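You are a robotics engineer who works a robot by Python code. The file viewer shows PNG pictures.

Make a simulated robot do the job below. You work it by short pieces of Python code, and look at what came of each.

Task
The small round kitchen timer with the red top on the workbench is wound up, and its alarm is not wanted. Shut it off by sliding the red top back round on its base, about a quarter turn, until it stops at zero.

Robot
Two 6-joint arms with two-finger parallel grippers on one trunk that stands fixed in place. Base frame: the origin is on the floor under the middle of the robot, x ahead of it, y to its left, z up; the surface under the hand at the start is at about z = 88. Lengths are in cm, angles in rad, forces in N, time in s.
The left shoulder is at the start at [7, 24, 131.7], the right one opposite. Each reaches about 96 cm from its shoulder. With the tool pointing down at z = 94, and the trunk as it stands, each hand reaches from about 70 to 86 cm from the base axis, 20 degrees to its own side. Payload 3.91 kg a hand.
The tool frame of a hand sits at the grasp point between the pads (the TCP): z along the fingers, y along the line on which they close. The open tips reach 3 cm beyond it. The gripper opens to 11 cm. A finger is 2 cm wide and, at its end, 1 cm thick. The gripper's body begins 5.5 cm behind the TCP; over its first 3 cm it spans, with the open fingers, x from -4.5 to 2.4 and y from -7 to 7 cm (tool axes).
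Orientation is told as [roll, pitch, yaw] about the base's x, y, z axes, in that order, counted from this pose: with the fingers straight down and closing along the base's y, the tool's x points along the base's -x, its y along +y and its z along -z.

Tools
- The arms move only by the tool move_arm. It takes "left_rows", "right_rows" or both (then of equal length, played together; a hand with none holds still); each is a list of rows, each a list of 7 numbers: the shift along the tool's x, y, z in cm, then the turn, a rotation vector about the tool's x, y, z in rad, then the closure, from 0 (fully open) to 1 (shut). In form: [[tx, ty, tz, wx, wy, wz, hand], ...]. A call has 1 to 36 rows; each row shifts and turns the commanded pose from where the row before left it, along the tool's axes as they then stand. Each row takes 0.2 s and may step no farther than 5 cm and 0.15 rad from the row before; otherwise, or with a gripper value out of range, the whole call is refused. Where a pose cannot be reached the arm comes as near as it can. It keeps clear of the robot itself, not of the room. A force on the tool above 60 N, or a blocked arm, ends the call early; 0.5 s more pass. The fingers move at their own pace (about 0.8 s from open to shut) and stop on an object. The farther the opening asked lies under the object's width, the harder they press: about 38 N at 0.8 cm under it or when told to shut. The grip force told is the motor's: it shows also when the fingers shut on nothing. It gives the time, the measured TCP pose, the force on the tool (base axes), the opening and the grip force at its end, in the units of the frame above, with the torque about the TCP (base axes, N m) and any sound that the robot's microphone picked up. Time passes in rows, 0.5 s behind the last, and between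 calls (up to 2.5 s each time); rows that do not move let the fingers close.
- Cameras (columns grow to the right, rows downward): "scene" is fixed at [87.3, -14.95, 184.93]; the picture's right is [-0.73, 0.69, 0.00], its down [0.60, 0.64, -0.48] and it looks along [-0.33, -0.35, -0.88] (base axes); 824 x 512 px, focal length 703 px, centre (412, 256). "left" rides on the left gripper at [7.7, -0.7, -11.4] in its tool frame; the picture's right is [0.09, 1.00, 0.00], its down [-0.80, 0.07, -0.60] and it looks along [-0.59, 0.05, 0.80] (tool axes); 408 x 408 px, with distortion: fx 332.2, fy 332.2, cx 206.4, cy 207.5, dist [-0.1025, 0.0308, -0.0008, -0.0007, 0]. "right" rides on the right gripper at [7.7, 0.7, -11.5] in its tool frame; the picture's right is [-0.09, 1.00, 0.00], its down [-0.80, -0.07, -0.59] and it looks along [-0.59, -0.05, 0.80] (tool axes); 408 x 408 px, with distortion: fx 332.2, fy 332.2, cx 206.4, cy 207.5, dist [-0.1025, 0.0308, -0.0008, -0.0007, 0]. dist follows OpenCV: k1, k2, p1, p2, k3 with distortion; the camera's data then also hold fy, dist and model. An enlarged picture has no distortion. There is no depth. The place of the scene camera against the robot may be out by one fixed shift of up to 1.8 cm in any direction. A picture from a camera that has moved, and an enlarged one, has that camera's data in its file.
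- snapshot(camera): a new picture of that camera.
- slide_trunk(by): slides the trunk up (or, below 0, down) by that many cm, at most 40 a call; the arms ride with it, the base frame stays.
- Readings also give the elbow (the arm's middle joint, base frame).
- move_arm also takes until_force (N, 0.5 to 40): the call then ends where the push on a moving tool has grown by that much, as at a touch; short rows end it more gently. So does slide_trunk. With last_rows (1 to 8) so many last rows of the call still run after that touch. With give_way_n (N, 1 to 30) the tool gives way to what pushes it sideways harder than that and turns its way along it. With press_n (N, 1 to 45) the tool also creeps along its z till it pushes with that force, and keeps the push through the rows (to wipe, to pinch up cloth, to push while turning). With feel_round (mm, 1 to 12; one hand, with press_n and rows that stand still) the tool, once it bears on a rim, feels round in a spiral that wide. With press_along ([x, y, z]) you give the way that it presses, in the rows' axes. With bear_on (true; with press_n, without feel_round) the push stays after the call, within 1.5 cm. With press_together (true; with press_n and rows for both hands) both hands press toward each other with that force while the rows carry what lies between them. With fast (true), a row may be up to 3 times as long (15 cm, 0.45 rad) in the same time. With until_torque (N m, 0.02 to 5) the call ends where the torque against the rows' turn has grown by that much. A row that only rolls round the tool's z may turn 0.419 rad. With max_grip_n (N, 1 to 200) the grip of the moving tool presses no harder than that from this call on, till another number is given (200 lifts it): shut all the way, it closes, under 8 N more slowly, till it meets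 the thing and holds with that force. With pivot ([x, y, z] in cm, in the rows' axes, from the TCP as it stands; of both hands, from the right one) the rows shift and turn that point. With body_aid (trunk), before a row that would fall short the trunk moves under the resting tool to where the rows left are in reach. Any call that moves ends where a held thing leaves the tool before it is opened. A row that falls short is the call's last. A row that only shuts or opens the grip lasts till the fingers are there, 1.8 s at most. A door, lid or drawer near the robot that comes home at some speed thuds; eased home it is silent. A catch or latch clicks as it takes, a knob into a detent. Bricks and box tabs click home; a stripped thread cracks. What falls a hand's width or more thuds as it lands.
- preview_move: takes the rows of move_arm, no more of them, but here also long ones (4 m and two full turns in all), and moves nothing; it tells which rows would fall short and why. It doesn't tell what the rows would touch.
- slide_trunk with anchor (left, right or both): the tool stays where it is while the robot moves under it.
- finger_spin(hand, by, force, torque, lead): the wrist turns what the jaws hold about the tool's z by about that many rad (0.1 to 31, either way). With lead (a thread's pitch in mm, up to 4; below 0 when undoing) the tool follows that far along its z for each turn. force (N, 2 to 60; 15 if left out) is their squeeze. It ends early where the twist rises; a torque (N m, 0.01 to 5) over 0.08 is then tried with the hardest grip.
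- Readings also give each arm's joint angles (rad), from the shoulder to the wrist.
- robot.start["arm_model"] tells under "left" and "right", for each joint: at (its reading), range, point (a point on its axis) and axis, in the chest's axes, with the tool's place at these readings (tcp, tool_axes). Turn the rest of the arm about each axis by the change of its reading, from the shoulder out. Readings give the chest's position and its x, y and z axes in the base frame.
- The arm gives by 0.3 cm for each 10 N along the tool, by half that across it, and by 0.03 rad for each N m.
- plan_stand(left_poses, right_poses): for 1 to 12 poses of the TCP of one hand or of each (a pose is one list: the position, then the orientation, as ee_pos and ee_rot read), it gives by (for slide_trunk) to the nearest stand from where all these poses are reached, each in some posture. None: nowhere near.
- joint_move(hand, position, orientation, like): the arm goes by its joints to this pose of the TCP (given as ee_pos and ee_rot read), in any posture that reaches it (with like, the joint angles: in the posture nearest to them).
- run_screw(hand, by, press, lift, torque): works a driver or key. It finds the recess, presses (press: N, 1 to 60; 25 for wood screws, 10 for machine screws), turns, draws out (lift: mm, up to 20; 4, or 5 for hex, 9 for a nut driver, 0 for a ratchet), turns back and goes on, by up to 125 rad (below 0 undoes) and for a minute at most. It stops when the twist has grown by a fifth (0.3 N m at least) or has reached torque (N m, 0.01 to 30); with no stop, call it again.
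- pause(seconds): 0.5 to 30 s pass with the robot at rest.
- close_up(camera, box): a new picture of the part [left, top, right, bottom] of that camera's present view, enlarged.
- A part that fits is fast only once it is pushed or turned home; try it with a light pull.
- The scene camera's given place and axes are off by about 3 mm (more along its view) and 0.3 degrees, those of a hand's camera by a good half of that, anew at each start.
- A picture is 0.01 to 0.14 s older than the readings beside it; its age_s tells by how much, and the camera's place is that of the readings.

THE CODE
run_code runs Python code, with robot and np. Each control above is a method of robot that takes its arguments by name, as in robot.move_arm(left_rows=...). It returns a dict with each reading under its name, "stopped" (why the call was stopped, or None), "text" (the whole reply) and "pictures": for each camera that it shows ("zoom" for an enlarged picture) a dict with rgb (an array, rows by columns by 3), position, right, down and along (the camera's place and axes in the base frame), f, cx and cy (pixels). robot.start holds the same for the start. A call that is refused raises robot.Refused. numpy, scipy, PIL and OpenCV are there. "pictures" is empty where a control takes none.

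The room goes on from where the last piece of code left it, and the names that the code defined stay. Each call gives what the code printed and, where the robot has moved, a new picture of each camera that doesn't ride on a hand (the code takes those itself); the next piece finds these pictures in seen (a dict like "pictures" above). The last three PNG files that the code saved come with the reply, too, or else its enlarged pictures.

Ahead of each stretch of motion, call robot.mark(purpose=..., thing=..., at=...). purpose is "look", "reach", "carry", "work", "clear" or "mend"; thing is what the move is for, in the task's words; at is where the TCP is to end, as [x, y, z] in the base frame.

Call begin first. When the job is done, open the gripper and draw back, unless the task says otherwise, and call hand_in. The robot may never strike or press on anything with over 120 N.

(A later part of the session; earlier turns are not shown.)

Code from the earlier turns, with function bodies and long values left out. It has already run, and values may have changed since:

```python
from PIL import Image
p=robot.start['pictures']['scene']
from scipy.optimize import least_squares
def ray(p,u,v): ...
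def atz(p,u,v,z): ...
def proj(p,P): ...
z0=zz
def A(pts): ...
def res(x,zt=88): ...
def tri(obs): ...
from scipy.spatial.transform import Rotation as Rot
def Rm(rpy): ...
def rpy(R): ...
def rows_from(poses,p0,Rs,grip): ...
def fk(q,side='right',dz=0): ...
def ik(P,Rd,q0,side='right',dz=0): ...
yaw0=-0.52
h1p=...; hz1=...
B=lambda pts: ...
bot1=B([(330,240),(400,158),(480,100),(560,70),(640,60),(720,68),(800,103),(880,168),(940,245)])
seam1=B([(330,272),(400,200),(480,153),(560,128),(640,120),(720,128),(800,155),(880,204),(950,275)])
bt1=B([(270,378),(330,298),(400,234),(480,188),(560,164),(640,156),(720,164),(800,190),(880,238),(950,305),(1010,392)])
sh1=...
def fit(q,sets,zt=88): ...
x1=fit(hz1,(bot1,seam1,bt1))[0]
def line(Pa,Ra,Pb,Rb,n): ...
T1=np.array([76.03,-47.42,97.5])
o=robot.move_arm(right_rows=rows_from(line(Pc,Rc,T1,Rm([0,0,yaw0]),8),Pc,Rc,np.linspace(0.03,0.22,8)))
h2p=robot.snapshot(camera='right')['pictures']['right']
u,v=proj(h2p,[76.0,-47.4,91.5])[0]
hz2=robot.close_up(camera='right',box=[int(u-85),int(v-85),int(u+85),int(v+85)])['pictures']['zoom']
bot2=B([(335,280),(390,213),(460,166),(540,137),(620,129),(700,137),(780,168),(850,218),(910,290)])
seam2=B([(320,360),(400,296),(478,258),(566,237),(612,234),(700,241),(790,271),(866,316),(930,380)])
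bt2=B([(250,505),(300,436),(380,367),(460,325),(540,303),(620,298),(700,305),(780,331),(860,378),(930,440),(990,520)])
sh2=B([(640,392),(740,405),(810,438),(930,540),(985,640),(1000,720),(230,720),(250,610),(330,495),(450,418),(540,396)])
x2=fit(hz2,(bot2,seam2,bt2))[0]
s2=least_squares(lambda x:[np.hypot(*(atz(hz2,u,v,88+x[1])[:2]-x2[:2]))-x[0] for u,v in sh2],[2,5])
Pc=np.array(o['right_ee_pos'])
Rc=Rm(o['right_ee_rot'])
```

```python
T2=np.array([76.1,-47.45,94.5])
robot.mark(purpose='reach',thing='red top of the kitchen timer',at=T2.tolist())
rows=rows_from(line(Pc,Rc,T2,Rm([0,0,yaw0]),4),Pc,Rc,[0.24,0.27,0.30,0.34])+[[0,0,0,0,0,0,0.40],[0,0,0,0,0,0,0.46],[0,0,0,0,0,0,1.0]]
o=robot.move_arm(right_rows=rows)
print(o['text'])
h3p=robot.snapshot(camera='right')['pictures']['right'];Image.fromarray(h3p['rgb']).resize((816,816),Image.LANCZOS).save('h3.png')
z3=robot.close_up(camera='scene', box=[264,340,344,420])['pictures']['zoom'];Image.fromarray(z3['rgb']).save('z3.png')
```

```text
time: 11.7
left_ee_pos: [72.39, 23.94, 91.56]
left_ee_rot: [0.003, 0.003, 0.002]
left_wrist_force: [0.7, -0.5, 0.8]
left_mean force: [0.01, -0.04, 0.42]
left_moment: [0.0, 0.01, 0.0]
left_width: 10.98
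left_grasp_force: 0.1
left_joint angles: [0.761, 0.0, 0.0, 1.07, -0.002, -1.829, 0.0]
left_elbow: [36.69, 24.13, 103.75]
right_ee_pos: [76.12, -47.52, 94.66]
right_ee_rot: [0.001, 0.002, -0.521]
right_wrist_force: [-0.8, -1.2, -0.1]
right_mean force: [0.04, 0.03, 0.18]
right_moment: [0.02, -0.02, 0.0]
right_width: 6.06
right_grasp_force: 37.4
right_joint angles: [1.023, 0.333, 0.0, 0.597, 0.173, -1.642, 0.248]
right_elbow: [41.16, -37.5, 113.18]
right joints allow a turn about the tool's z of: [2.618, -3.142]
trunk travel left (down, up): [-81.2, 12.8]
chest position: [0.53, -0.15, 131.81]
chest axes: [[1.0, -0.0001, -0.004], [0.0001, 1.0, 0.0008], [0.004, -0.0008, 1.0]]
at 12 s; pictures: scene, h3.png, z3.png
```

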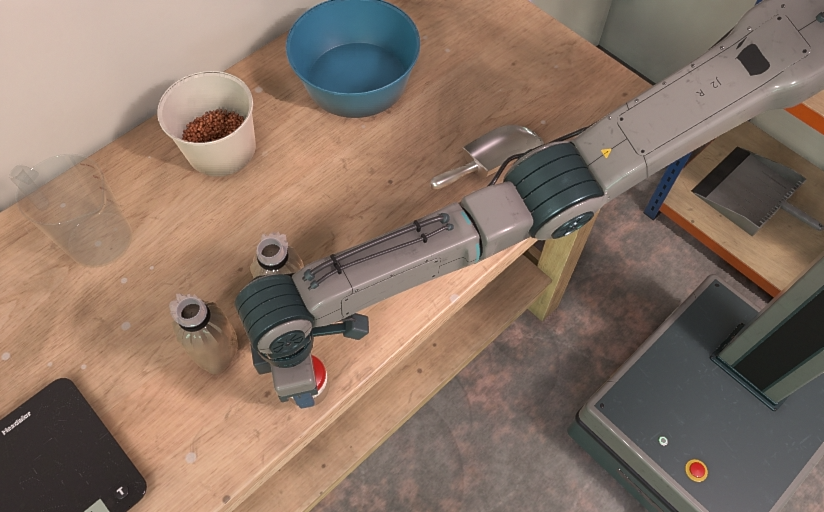

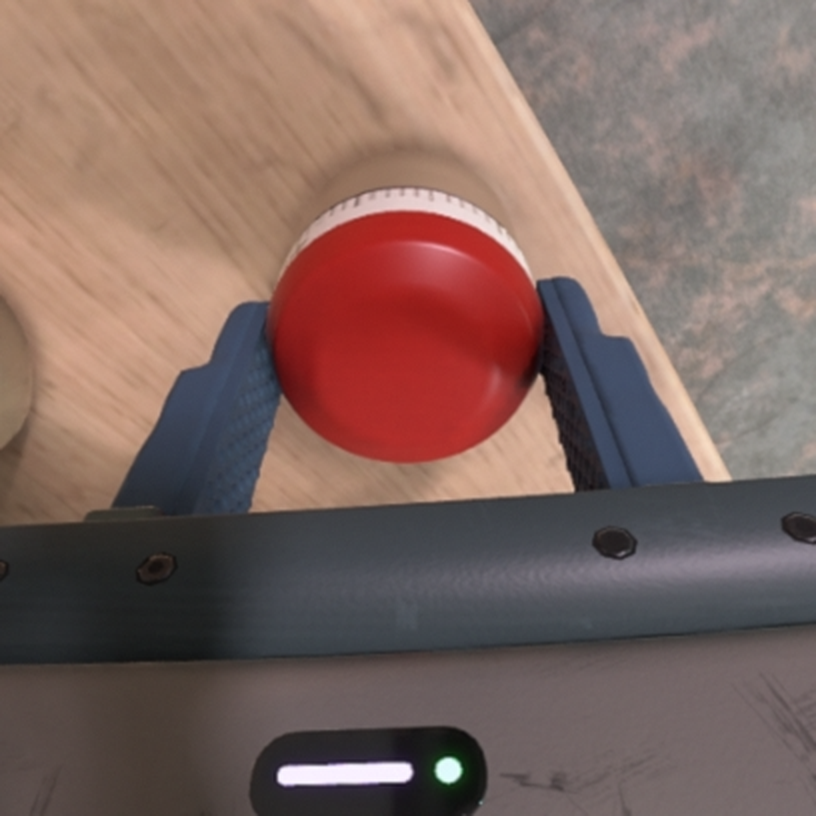

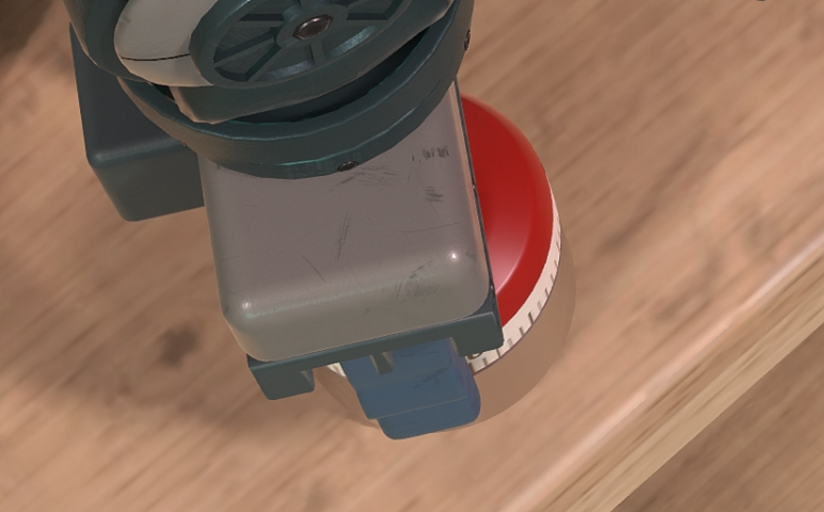

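```python
robot.mark(purpose='work',thing='red top of the kitchen timer',at=[76.1,-47.5,94.6])
rows=[[0,0,0,0,0,0,1.]]*5+[[0,0,0,0,0,-a,1.] for a in (0.04,0.08,0.1,0.1,0.1)]
o=robot.move_arm(right_rows=rows,press_n=15,bear_on=True,until_torque=0.5)
print(o['text'])
h4p=robot.snapshot(camera='right')['pictures']['right'];Image.fromarray(h4p['rgb']).resize((816,816),Image.LANCZOS).save('h4.png')
z4=robot.close_up(camera='scene', box=[264,340,344,420])['pictures']['zoom'];Image.fromarray(z4['rgb']).save('z4.png')
```

```text
time: 14.3
left_ee_pos: [72.32, 24.01, 91.58]
left_ee_rot: [0.001, 0.001, 0.002]
left_wrist_force: [-0.4, -0.3, 0.5]
left_moment: [0.01, 0.02, -0.05]
left_width: 10.98
left_grasp_force: 0.1
left_joint angles: [0.763, -0.002, 0.0, 1.063, -0.002, -1.826, 0.0]
left_elbow: [36.94, 24.33, 103.41]
right_ee_pos: [76.12, -47.38, 94.54]
right_ee_rot: [0.004, 0.003, -0.1]
right_wrist_force: [-2.6, 1.3, 14.9]
right_still pressing with: 15
right_moment: [0.05, 0.23, -0.02]
right_width: 6.06
right_grasp_force: 37.4
right_joint angles: [1.038, 0.332, 0.0, 0.557, 0.169, -1.62, -0.176]
right_elbow: [41.57, -37.19, 113.91]
right joints allow a turn about the tool's z of: [3.142, -2.793]
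trunk travel left (down, up): [-81.2, 12.8]
chest position: [0.1, 0.11, 131.82]
chest axes: [[1.0, 0.0, -0.0012], [0.0, 1.0, -0.0009], [0.0012, 0.0009, 1.0]]
at 14 s; pictures: scene, h4.png, z4.png
```

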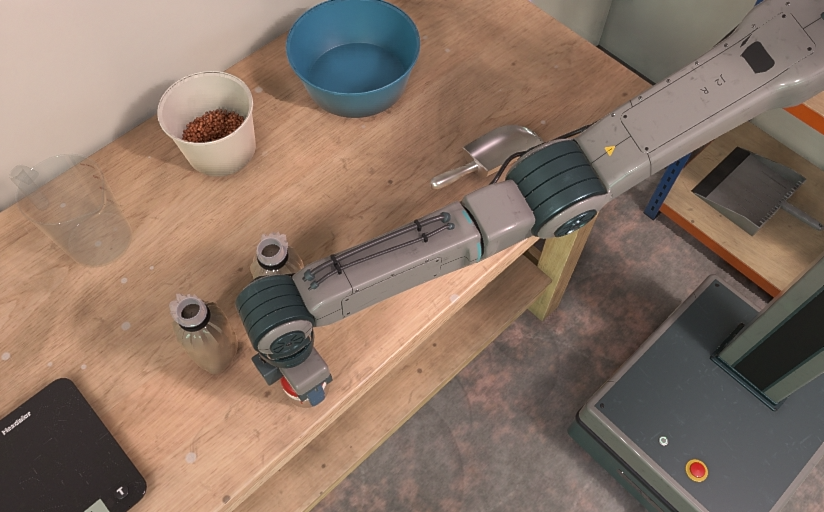

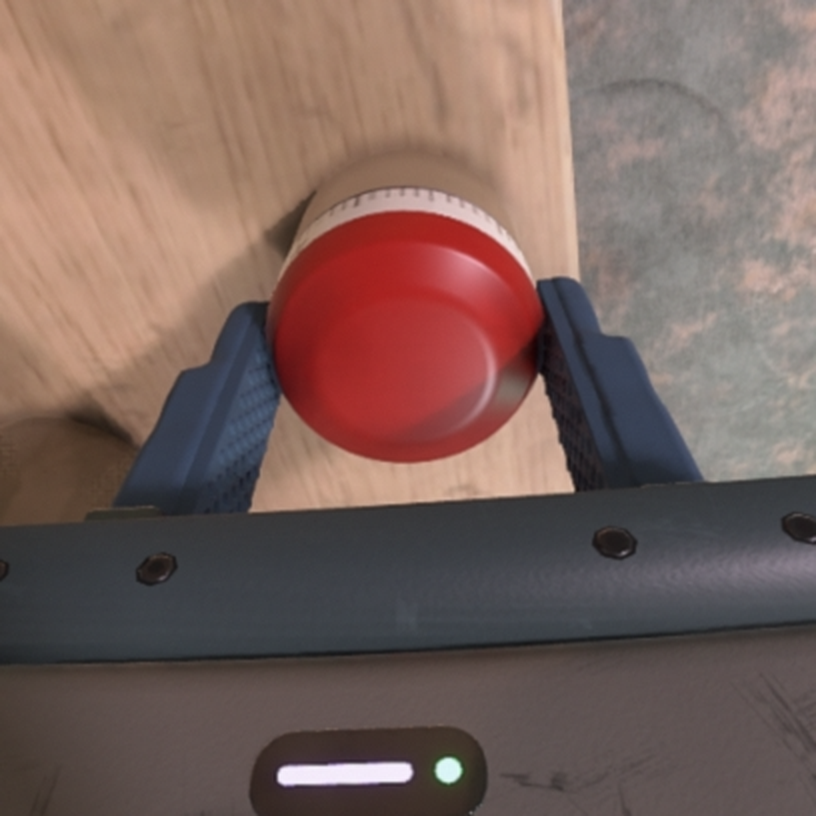

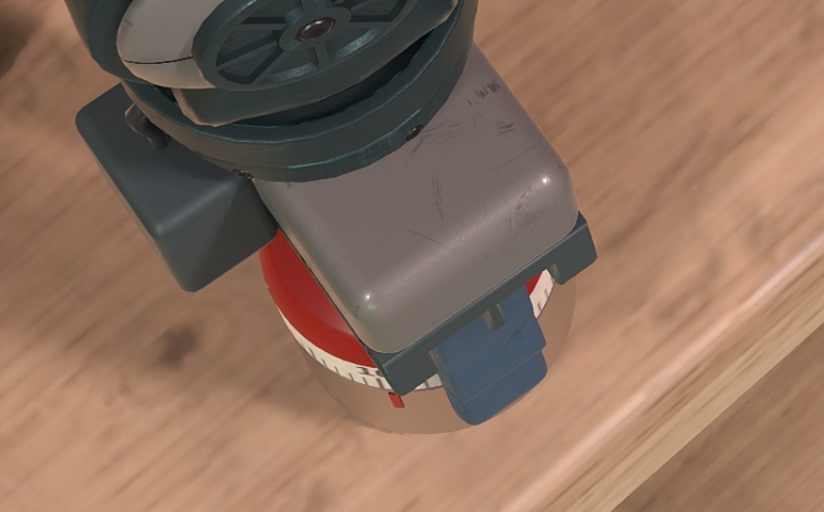

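```python
robot.mark(purpose='work',thing='red top of the kitchen timer',at=[76.1,-47.4,94.55])
st=[0.05]+[0.1]*9+[0.07,0.05]+[0.03]*7
print(sum(st))
o=robot.move_arm(right_rows=[[0,0,0,0,0,-a,1.] for a in st],press_n=15,bear_on=True,until_torque=0.12)
print(o['text'])
h5p=robot.snapshot(camera='right')['pictures']['right'];Image.fromarray(h5p['rgb']).resize((816,816),Image.LANCZOS).save('h5.png')
z5=robot.close_up(camera='scene', box=[264,340,344,420])['pictures']['zoom'];Image.fromarray(z5['rgb']).save('z5.png')
```

```text
1.28
time: 17.9
left_ee_pos: [72.4, 23.96, 91.51]
left_ee_rot: [0.003, 0.003, 0.002]
left_wrist_force: [-0.4, 0.3, 0.3]
left_moment: [0.02, 0.0, -0.03]
left_width: 10.98
left_grasp_force: 0.0
left_joint angles: [0.761, 0.0, 0.0, 1.068, -0.002, -1.827, 0.0]
left_elbow: [36.94, 24.33, 103.41]
right_ee_pos: [76.34, -47.41, 94.6]
right_ee_rot: [0.004, -0.001, 1.025]
right_wrist_force: [0.0, -0.3, 2.7]
right_moment: [-0.03, -0.01, 0.0]
right_width: 6.06
right_grasp_force: 37.4
right_joint angles: [1.031, 0.33, 0.0, 0.581, 0.169, -1.635, -1.299]
right_elbow: [41.28, -37.2, 113.7]
right joints allow a turn about the tool's z of: [4.189, -1.571]
trunk travel left (down, up): [-81.4, 12.6]
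chest position: [0.63, -0.12, 131.79]
chest axes: [[1.0, -0.0001, -0.0041], [0.0001, 1.0, 0.0006], [0.0041, -0.0006, 1.0]]
stopped in row 16 (right hand): the torque grew by the amount asked; the commanded pose is now the measured one
at 18 s; pictures: scene, h5.png, z5.png
```

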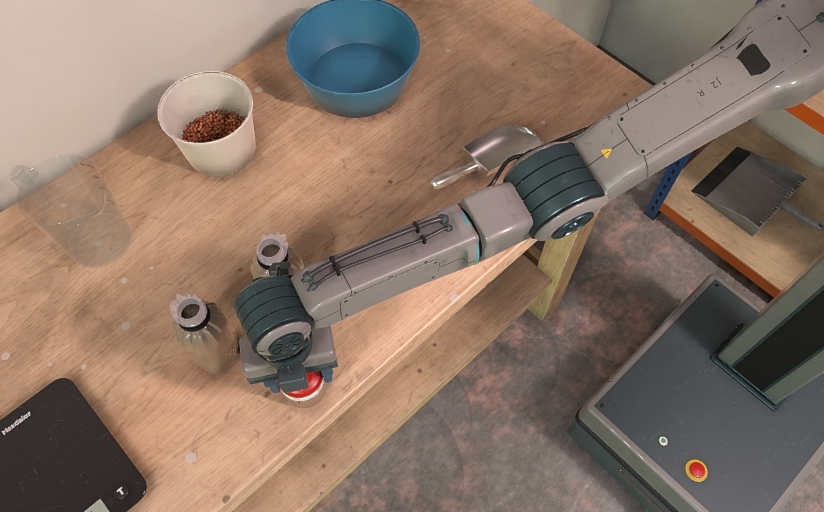

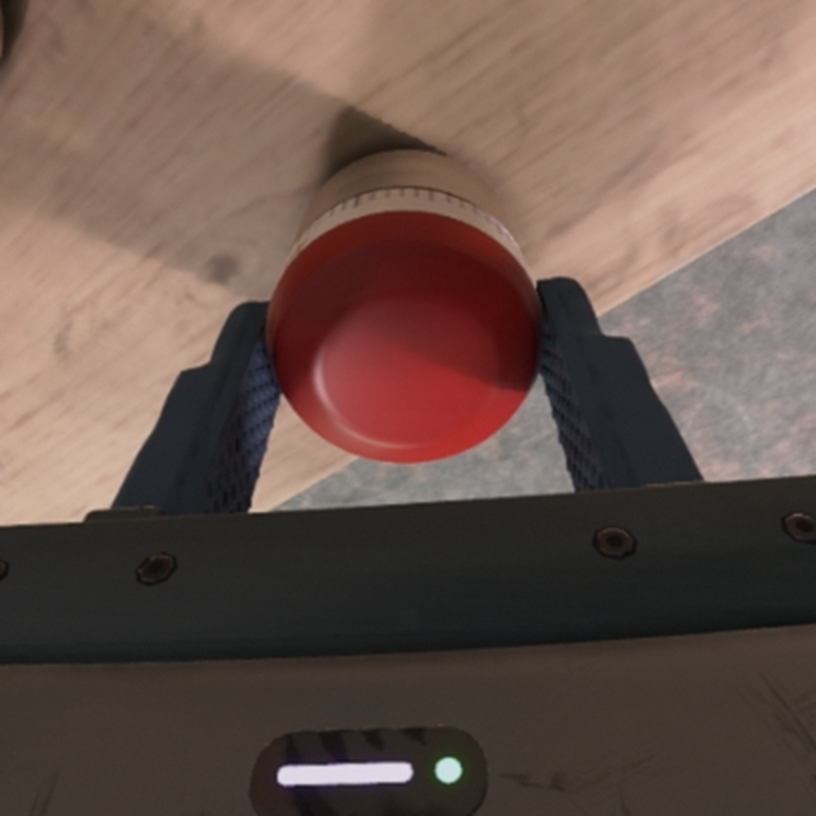

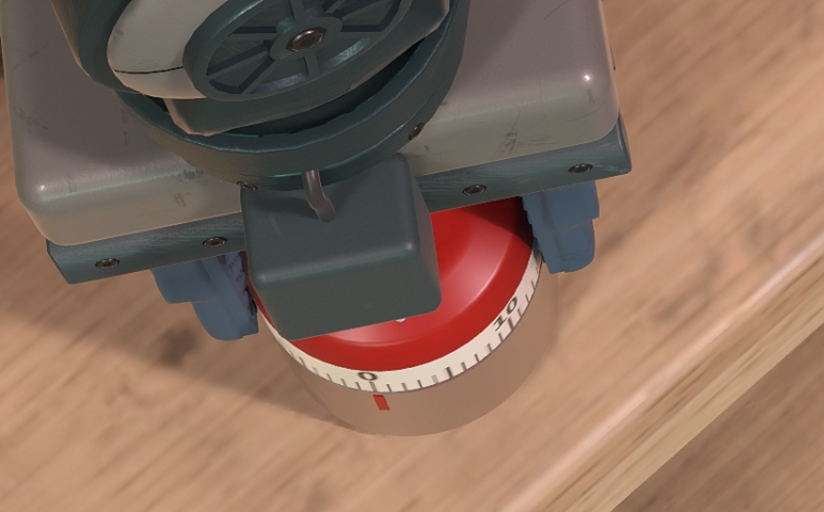

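```python
Image.fromarray(z5['rgb']).crop((320,350,460,430)).resize((1120,640),Image.LANCZOS).save('z5c.png')
Pc=np.array(o['right_ee_pos']);Rc=Rm(o['right_ee_rot'])
T3=Pc+[0,1.0,13]
rows=[[0,0,0,0,0,0,0.3]]+rows_from(line(Pc,Rc,T3,Rc,8),Pc,Rc,[0.2,0.1,0,0,0,0,0,0])
print(robot.preview_move(right_rows=rows)['text'])
```

```text
every row is in reach
at 18 s; pictures: scene, z5c.png
```

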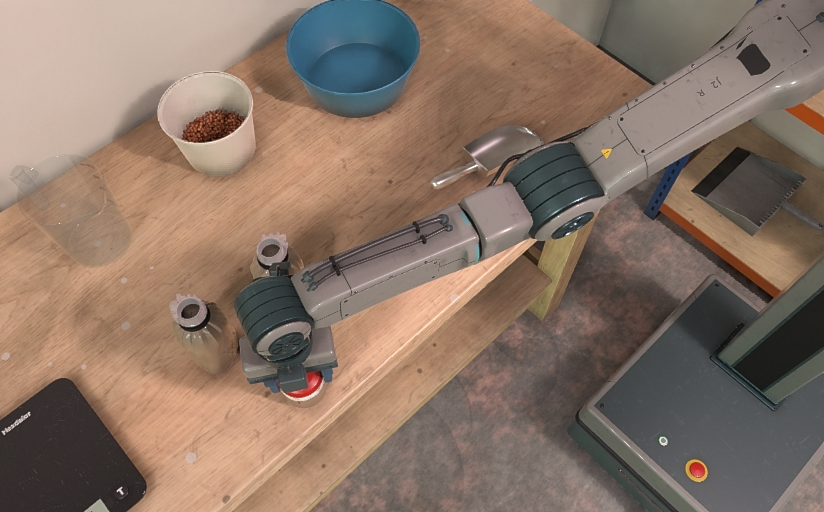

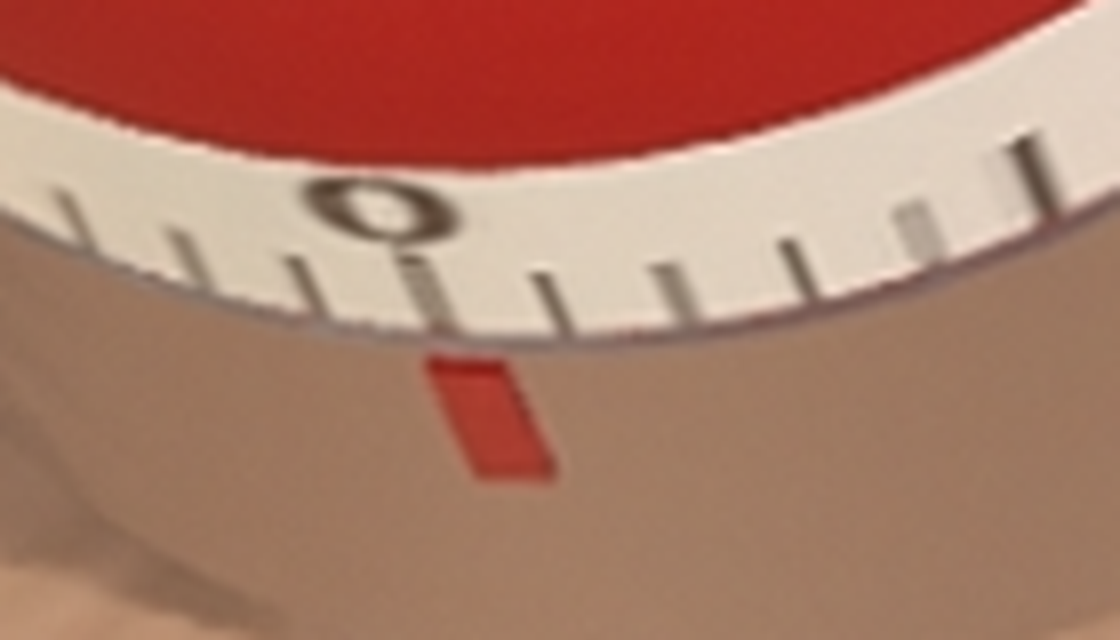

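```python
T3=Pc+[0,0,15]
rows=[[0,0,0,0,0,0,0.25]]+rows_from(line(Pc,Rc,T3,Rc,8),Pc,Rc,[0.15,0.05,0,0,0,0,0,0])
print(robot.preview_move(right_rows=rows)['text'])
robot.mark(purpose='clear',thing='kitchen timer',at=T3.tolist())
o=robot.move_arm(right_rows=rows)
print(o['text'])
z6=robot.close_up(camera='scene', box=[264,340,344,420])['pictures']['zoom'];Image.fromarray(z6['rgb']).save('z6.png')
Image.fromarray(z6['rgb']).crop((320,350,460,430)).resize((1120,640),Image.LANCZOS).save('z6c.png')
h6=robot.snapshot(camera='right')['pictures']['right'];Image.fromarray(h6['rgb']).save('h6.png')
```

```text
every row is in reach
time: 20.6
left_ee_pos: [72.35, 23.96, 91.52]
left_ee_rot: [0.003, 0.003, 0.002]
left_wrist_force: [0.1, -0.1, -0.2]
left_moment: [0.0, -0.05, 0.01]
left_width: 10.98
left_grasp_force: 0.0
left_joint angles: [0.761, -0.002, 0.0, 1.072, -0.002, -1.829, 0.0]
left_elbow: [36.69, 23.89, 103.81]
right_ee_pos: [76.33, -47.52, 109.36]
right_ee_rot: [0.007, 0.001, 1.024]
right_wrist_force: [-0.5, 0.2, 0.3]
right_moment: [-0.02, 0.0, 0.0]
right_width: 10.98
right_grasp_force: 0.0
right_joint angles: [1.143, 0.353, 0.0, 0.773, 0.157, -1.939, -1.29]
right_elbow: [42.84, -37.99, 117.66]
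right joints allow a turn about the tool's z of: [4.189, -1.571]
trunk travel left (down, up): [-81.4, 12.6]
chest position: [0.64, -0.13, 131.81]
chest axes: [[1.0, 0.0, -0.0042], [0.0, 1.0, 0.0007], [0.0042, -0.0007, 1.0]]
at 21 s; pictures: scene, z6.png, z6c.png, h6.png
```

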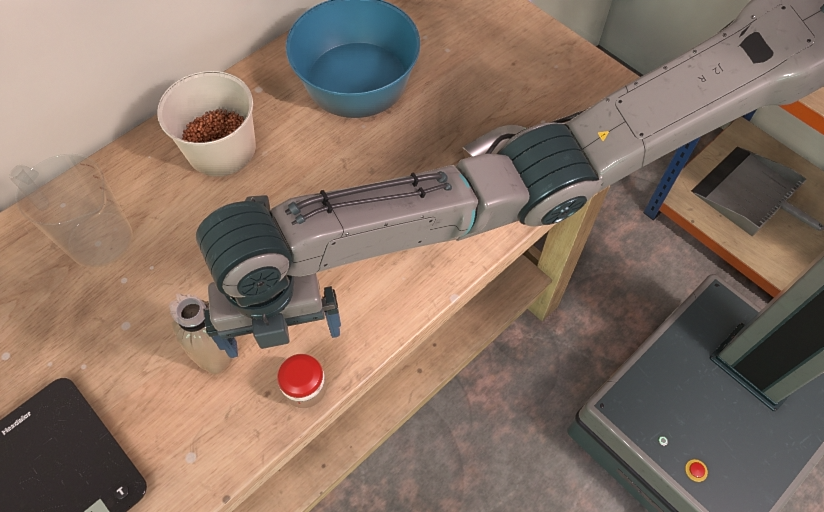

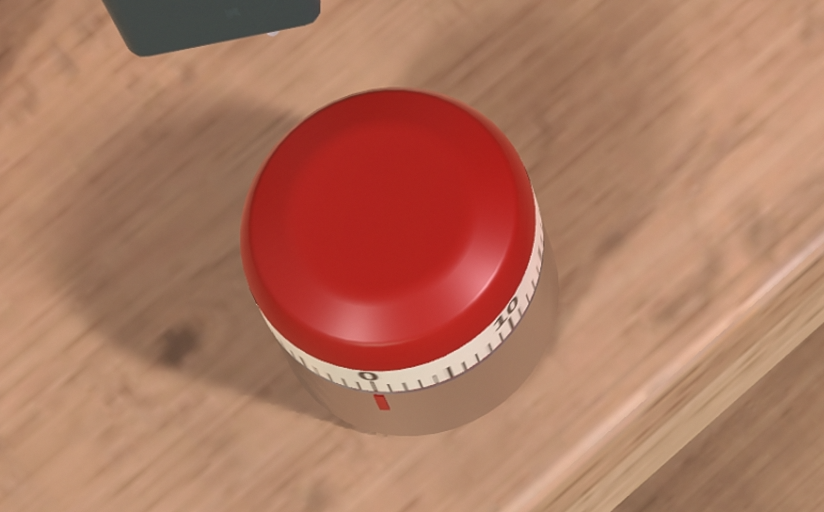

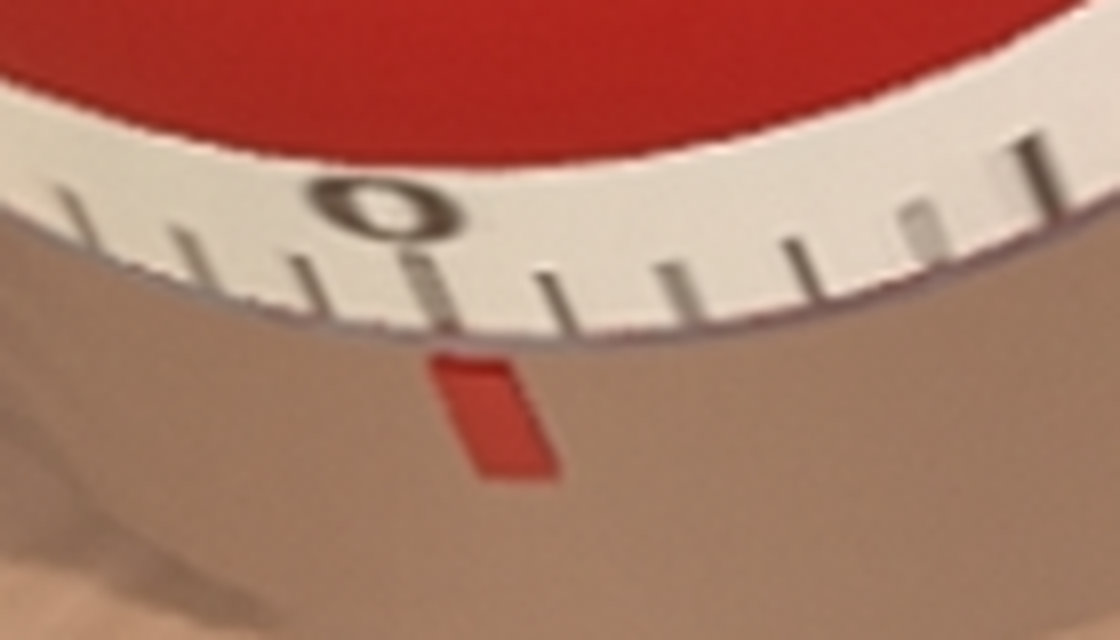

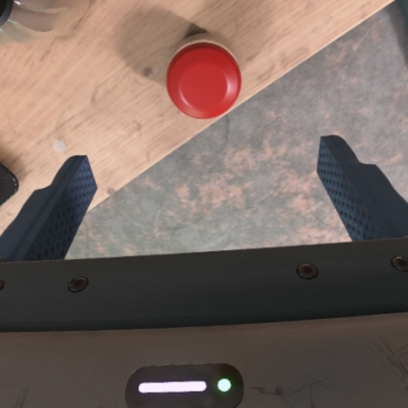

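Request:
hand_in()

```text
Handed in.
```

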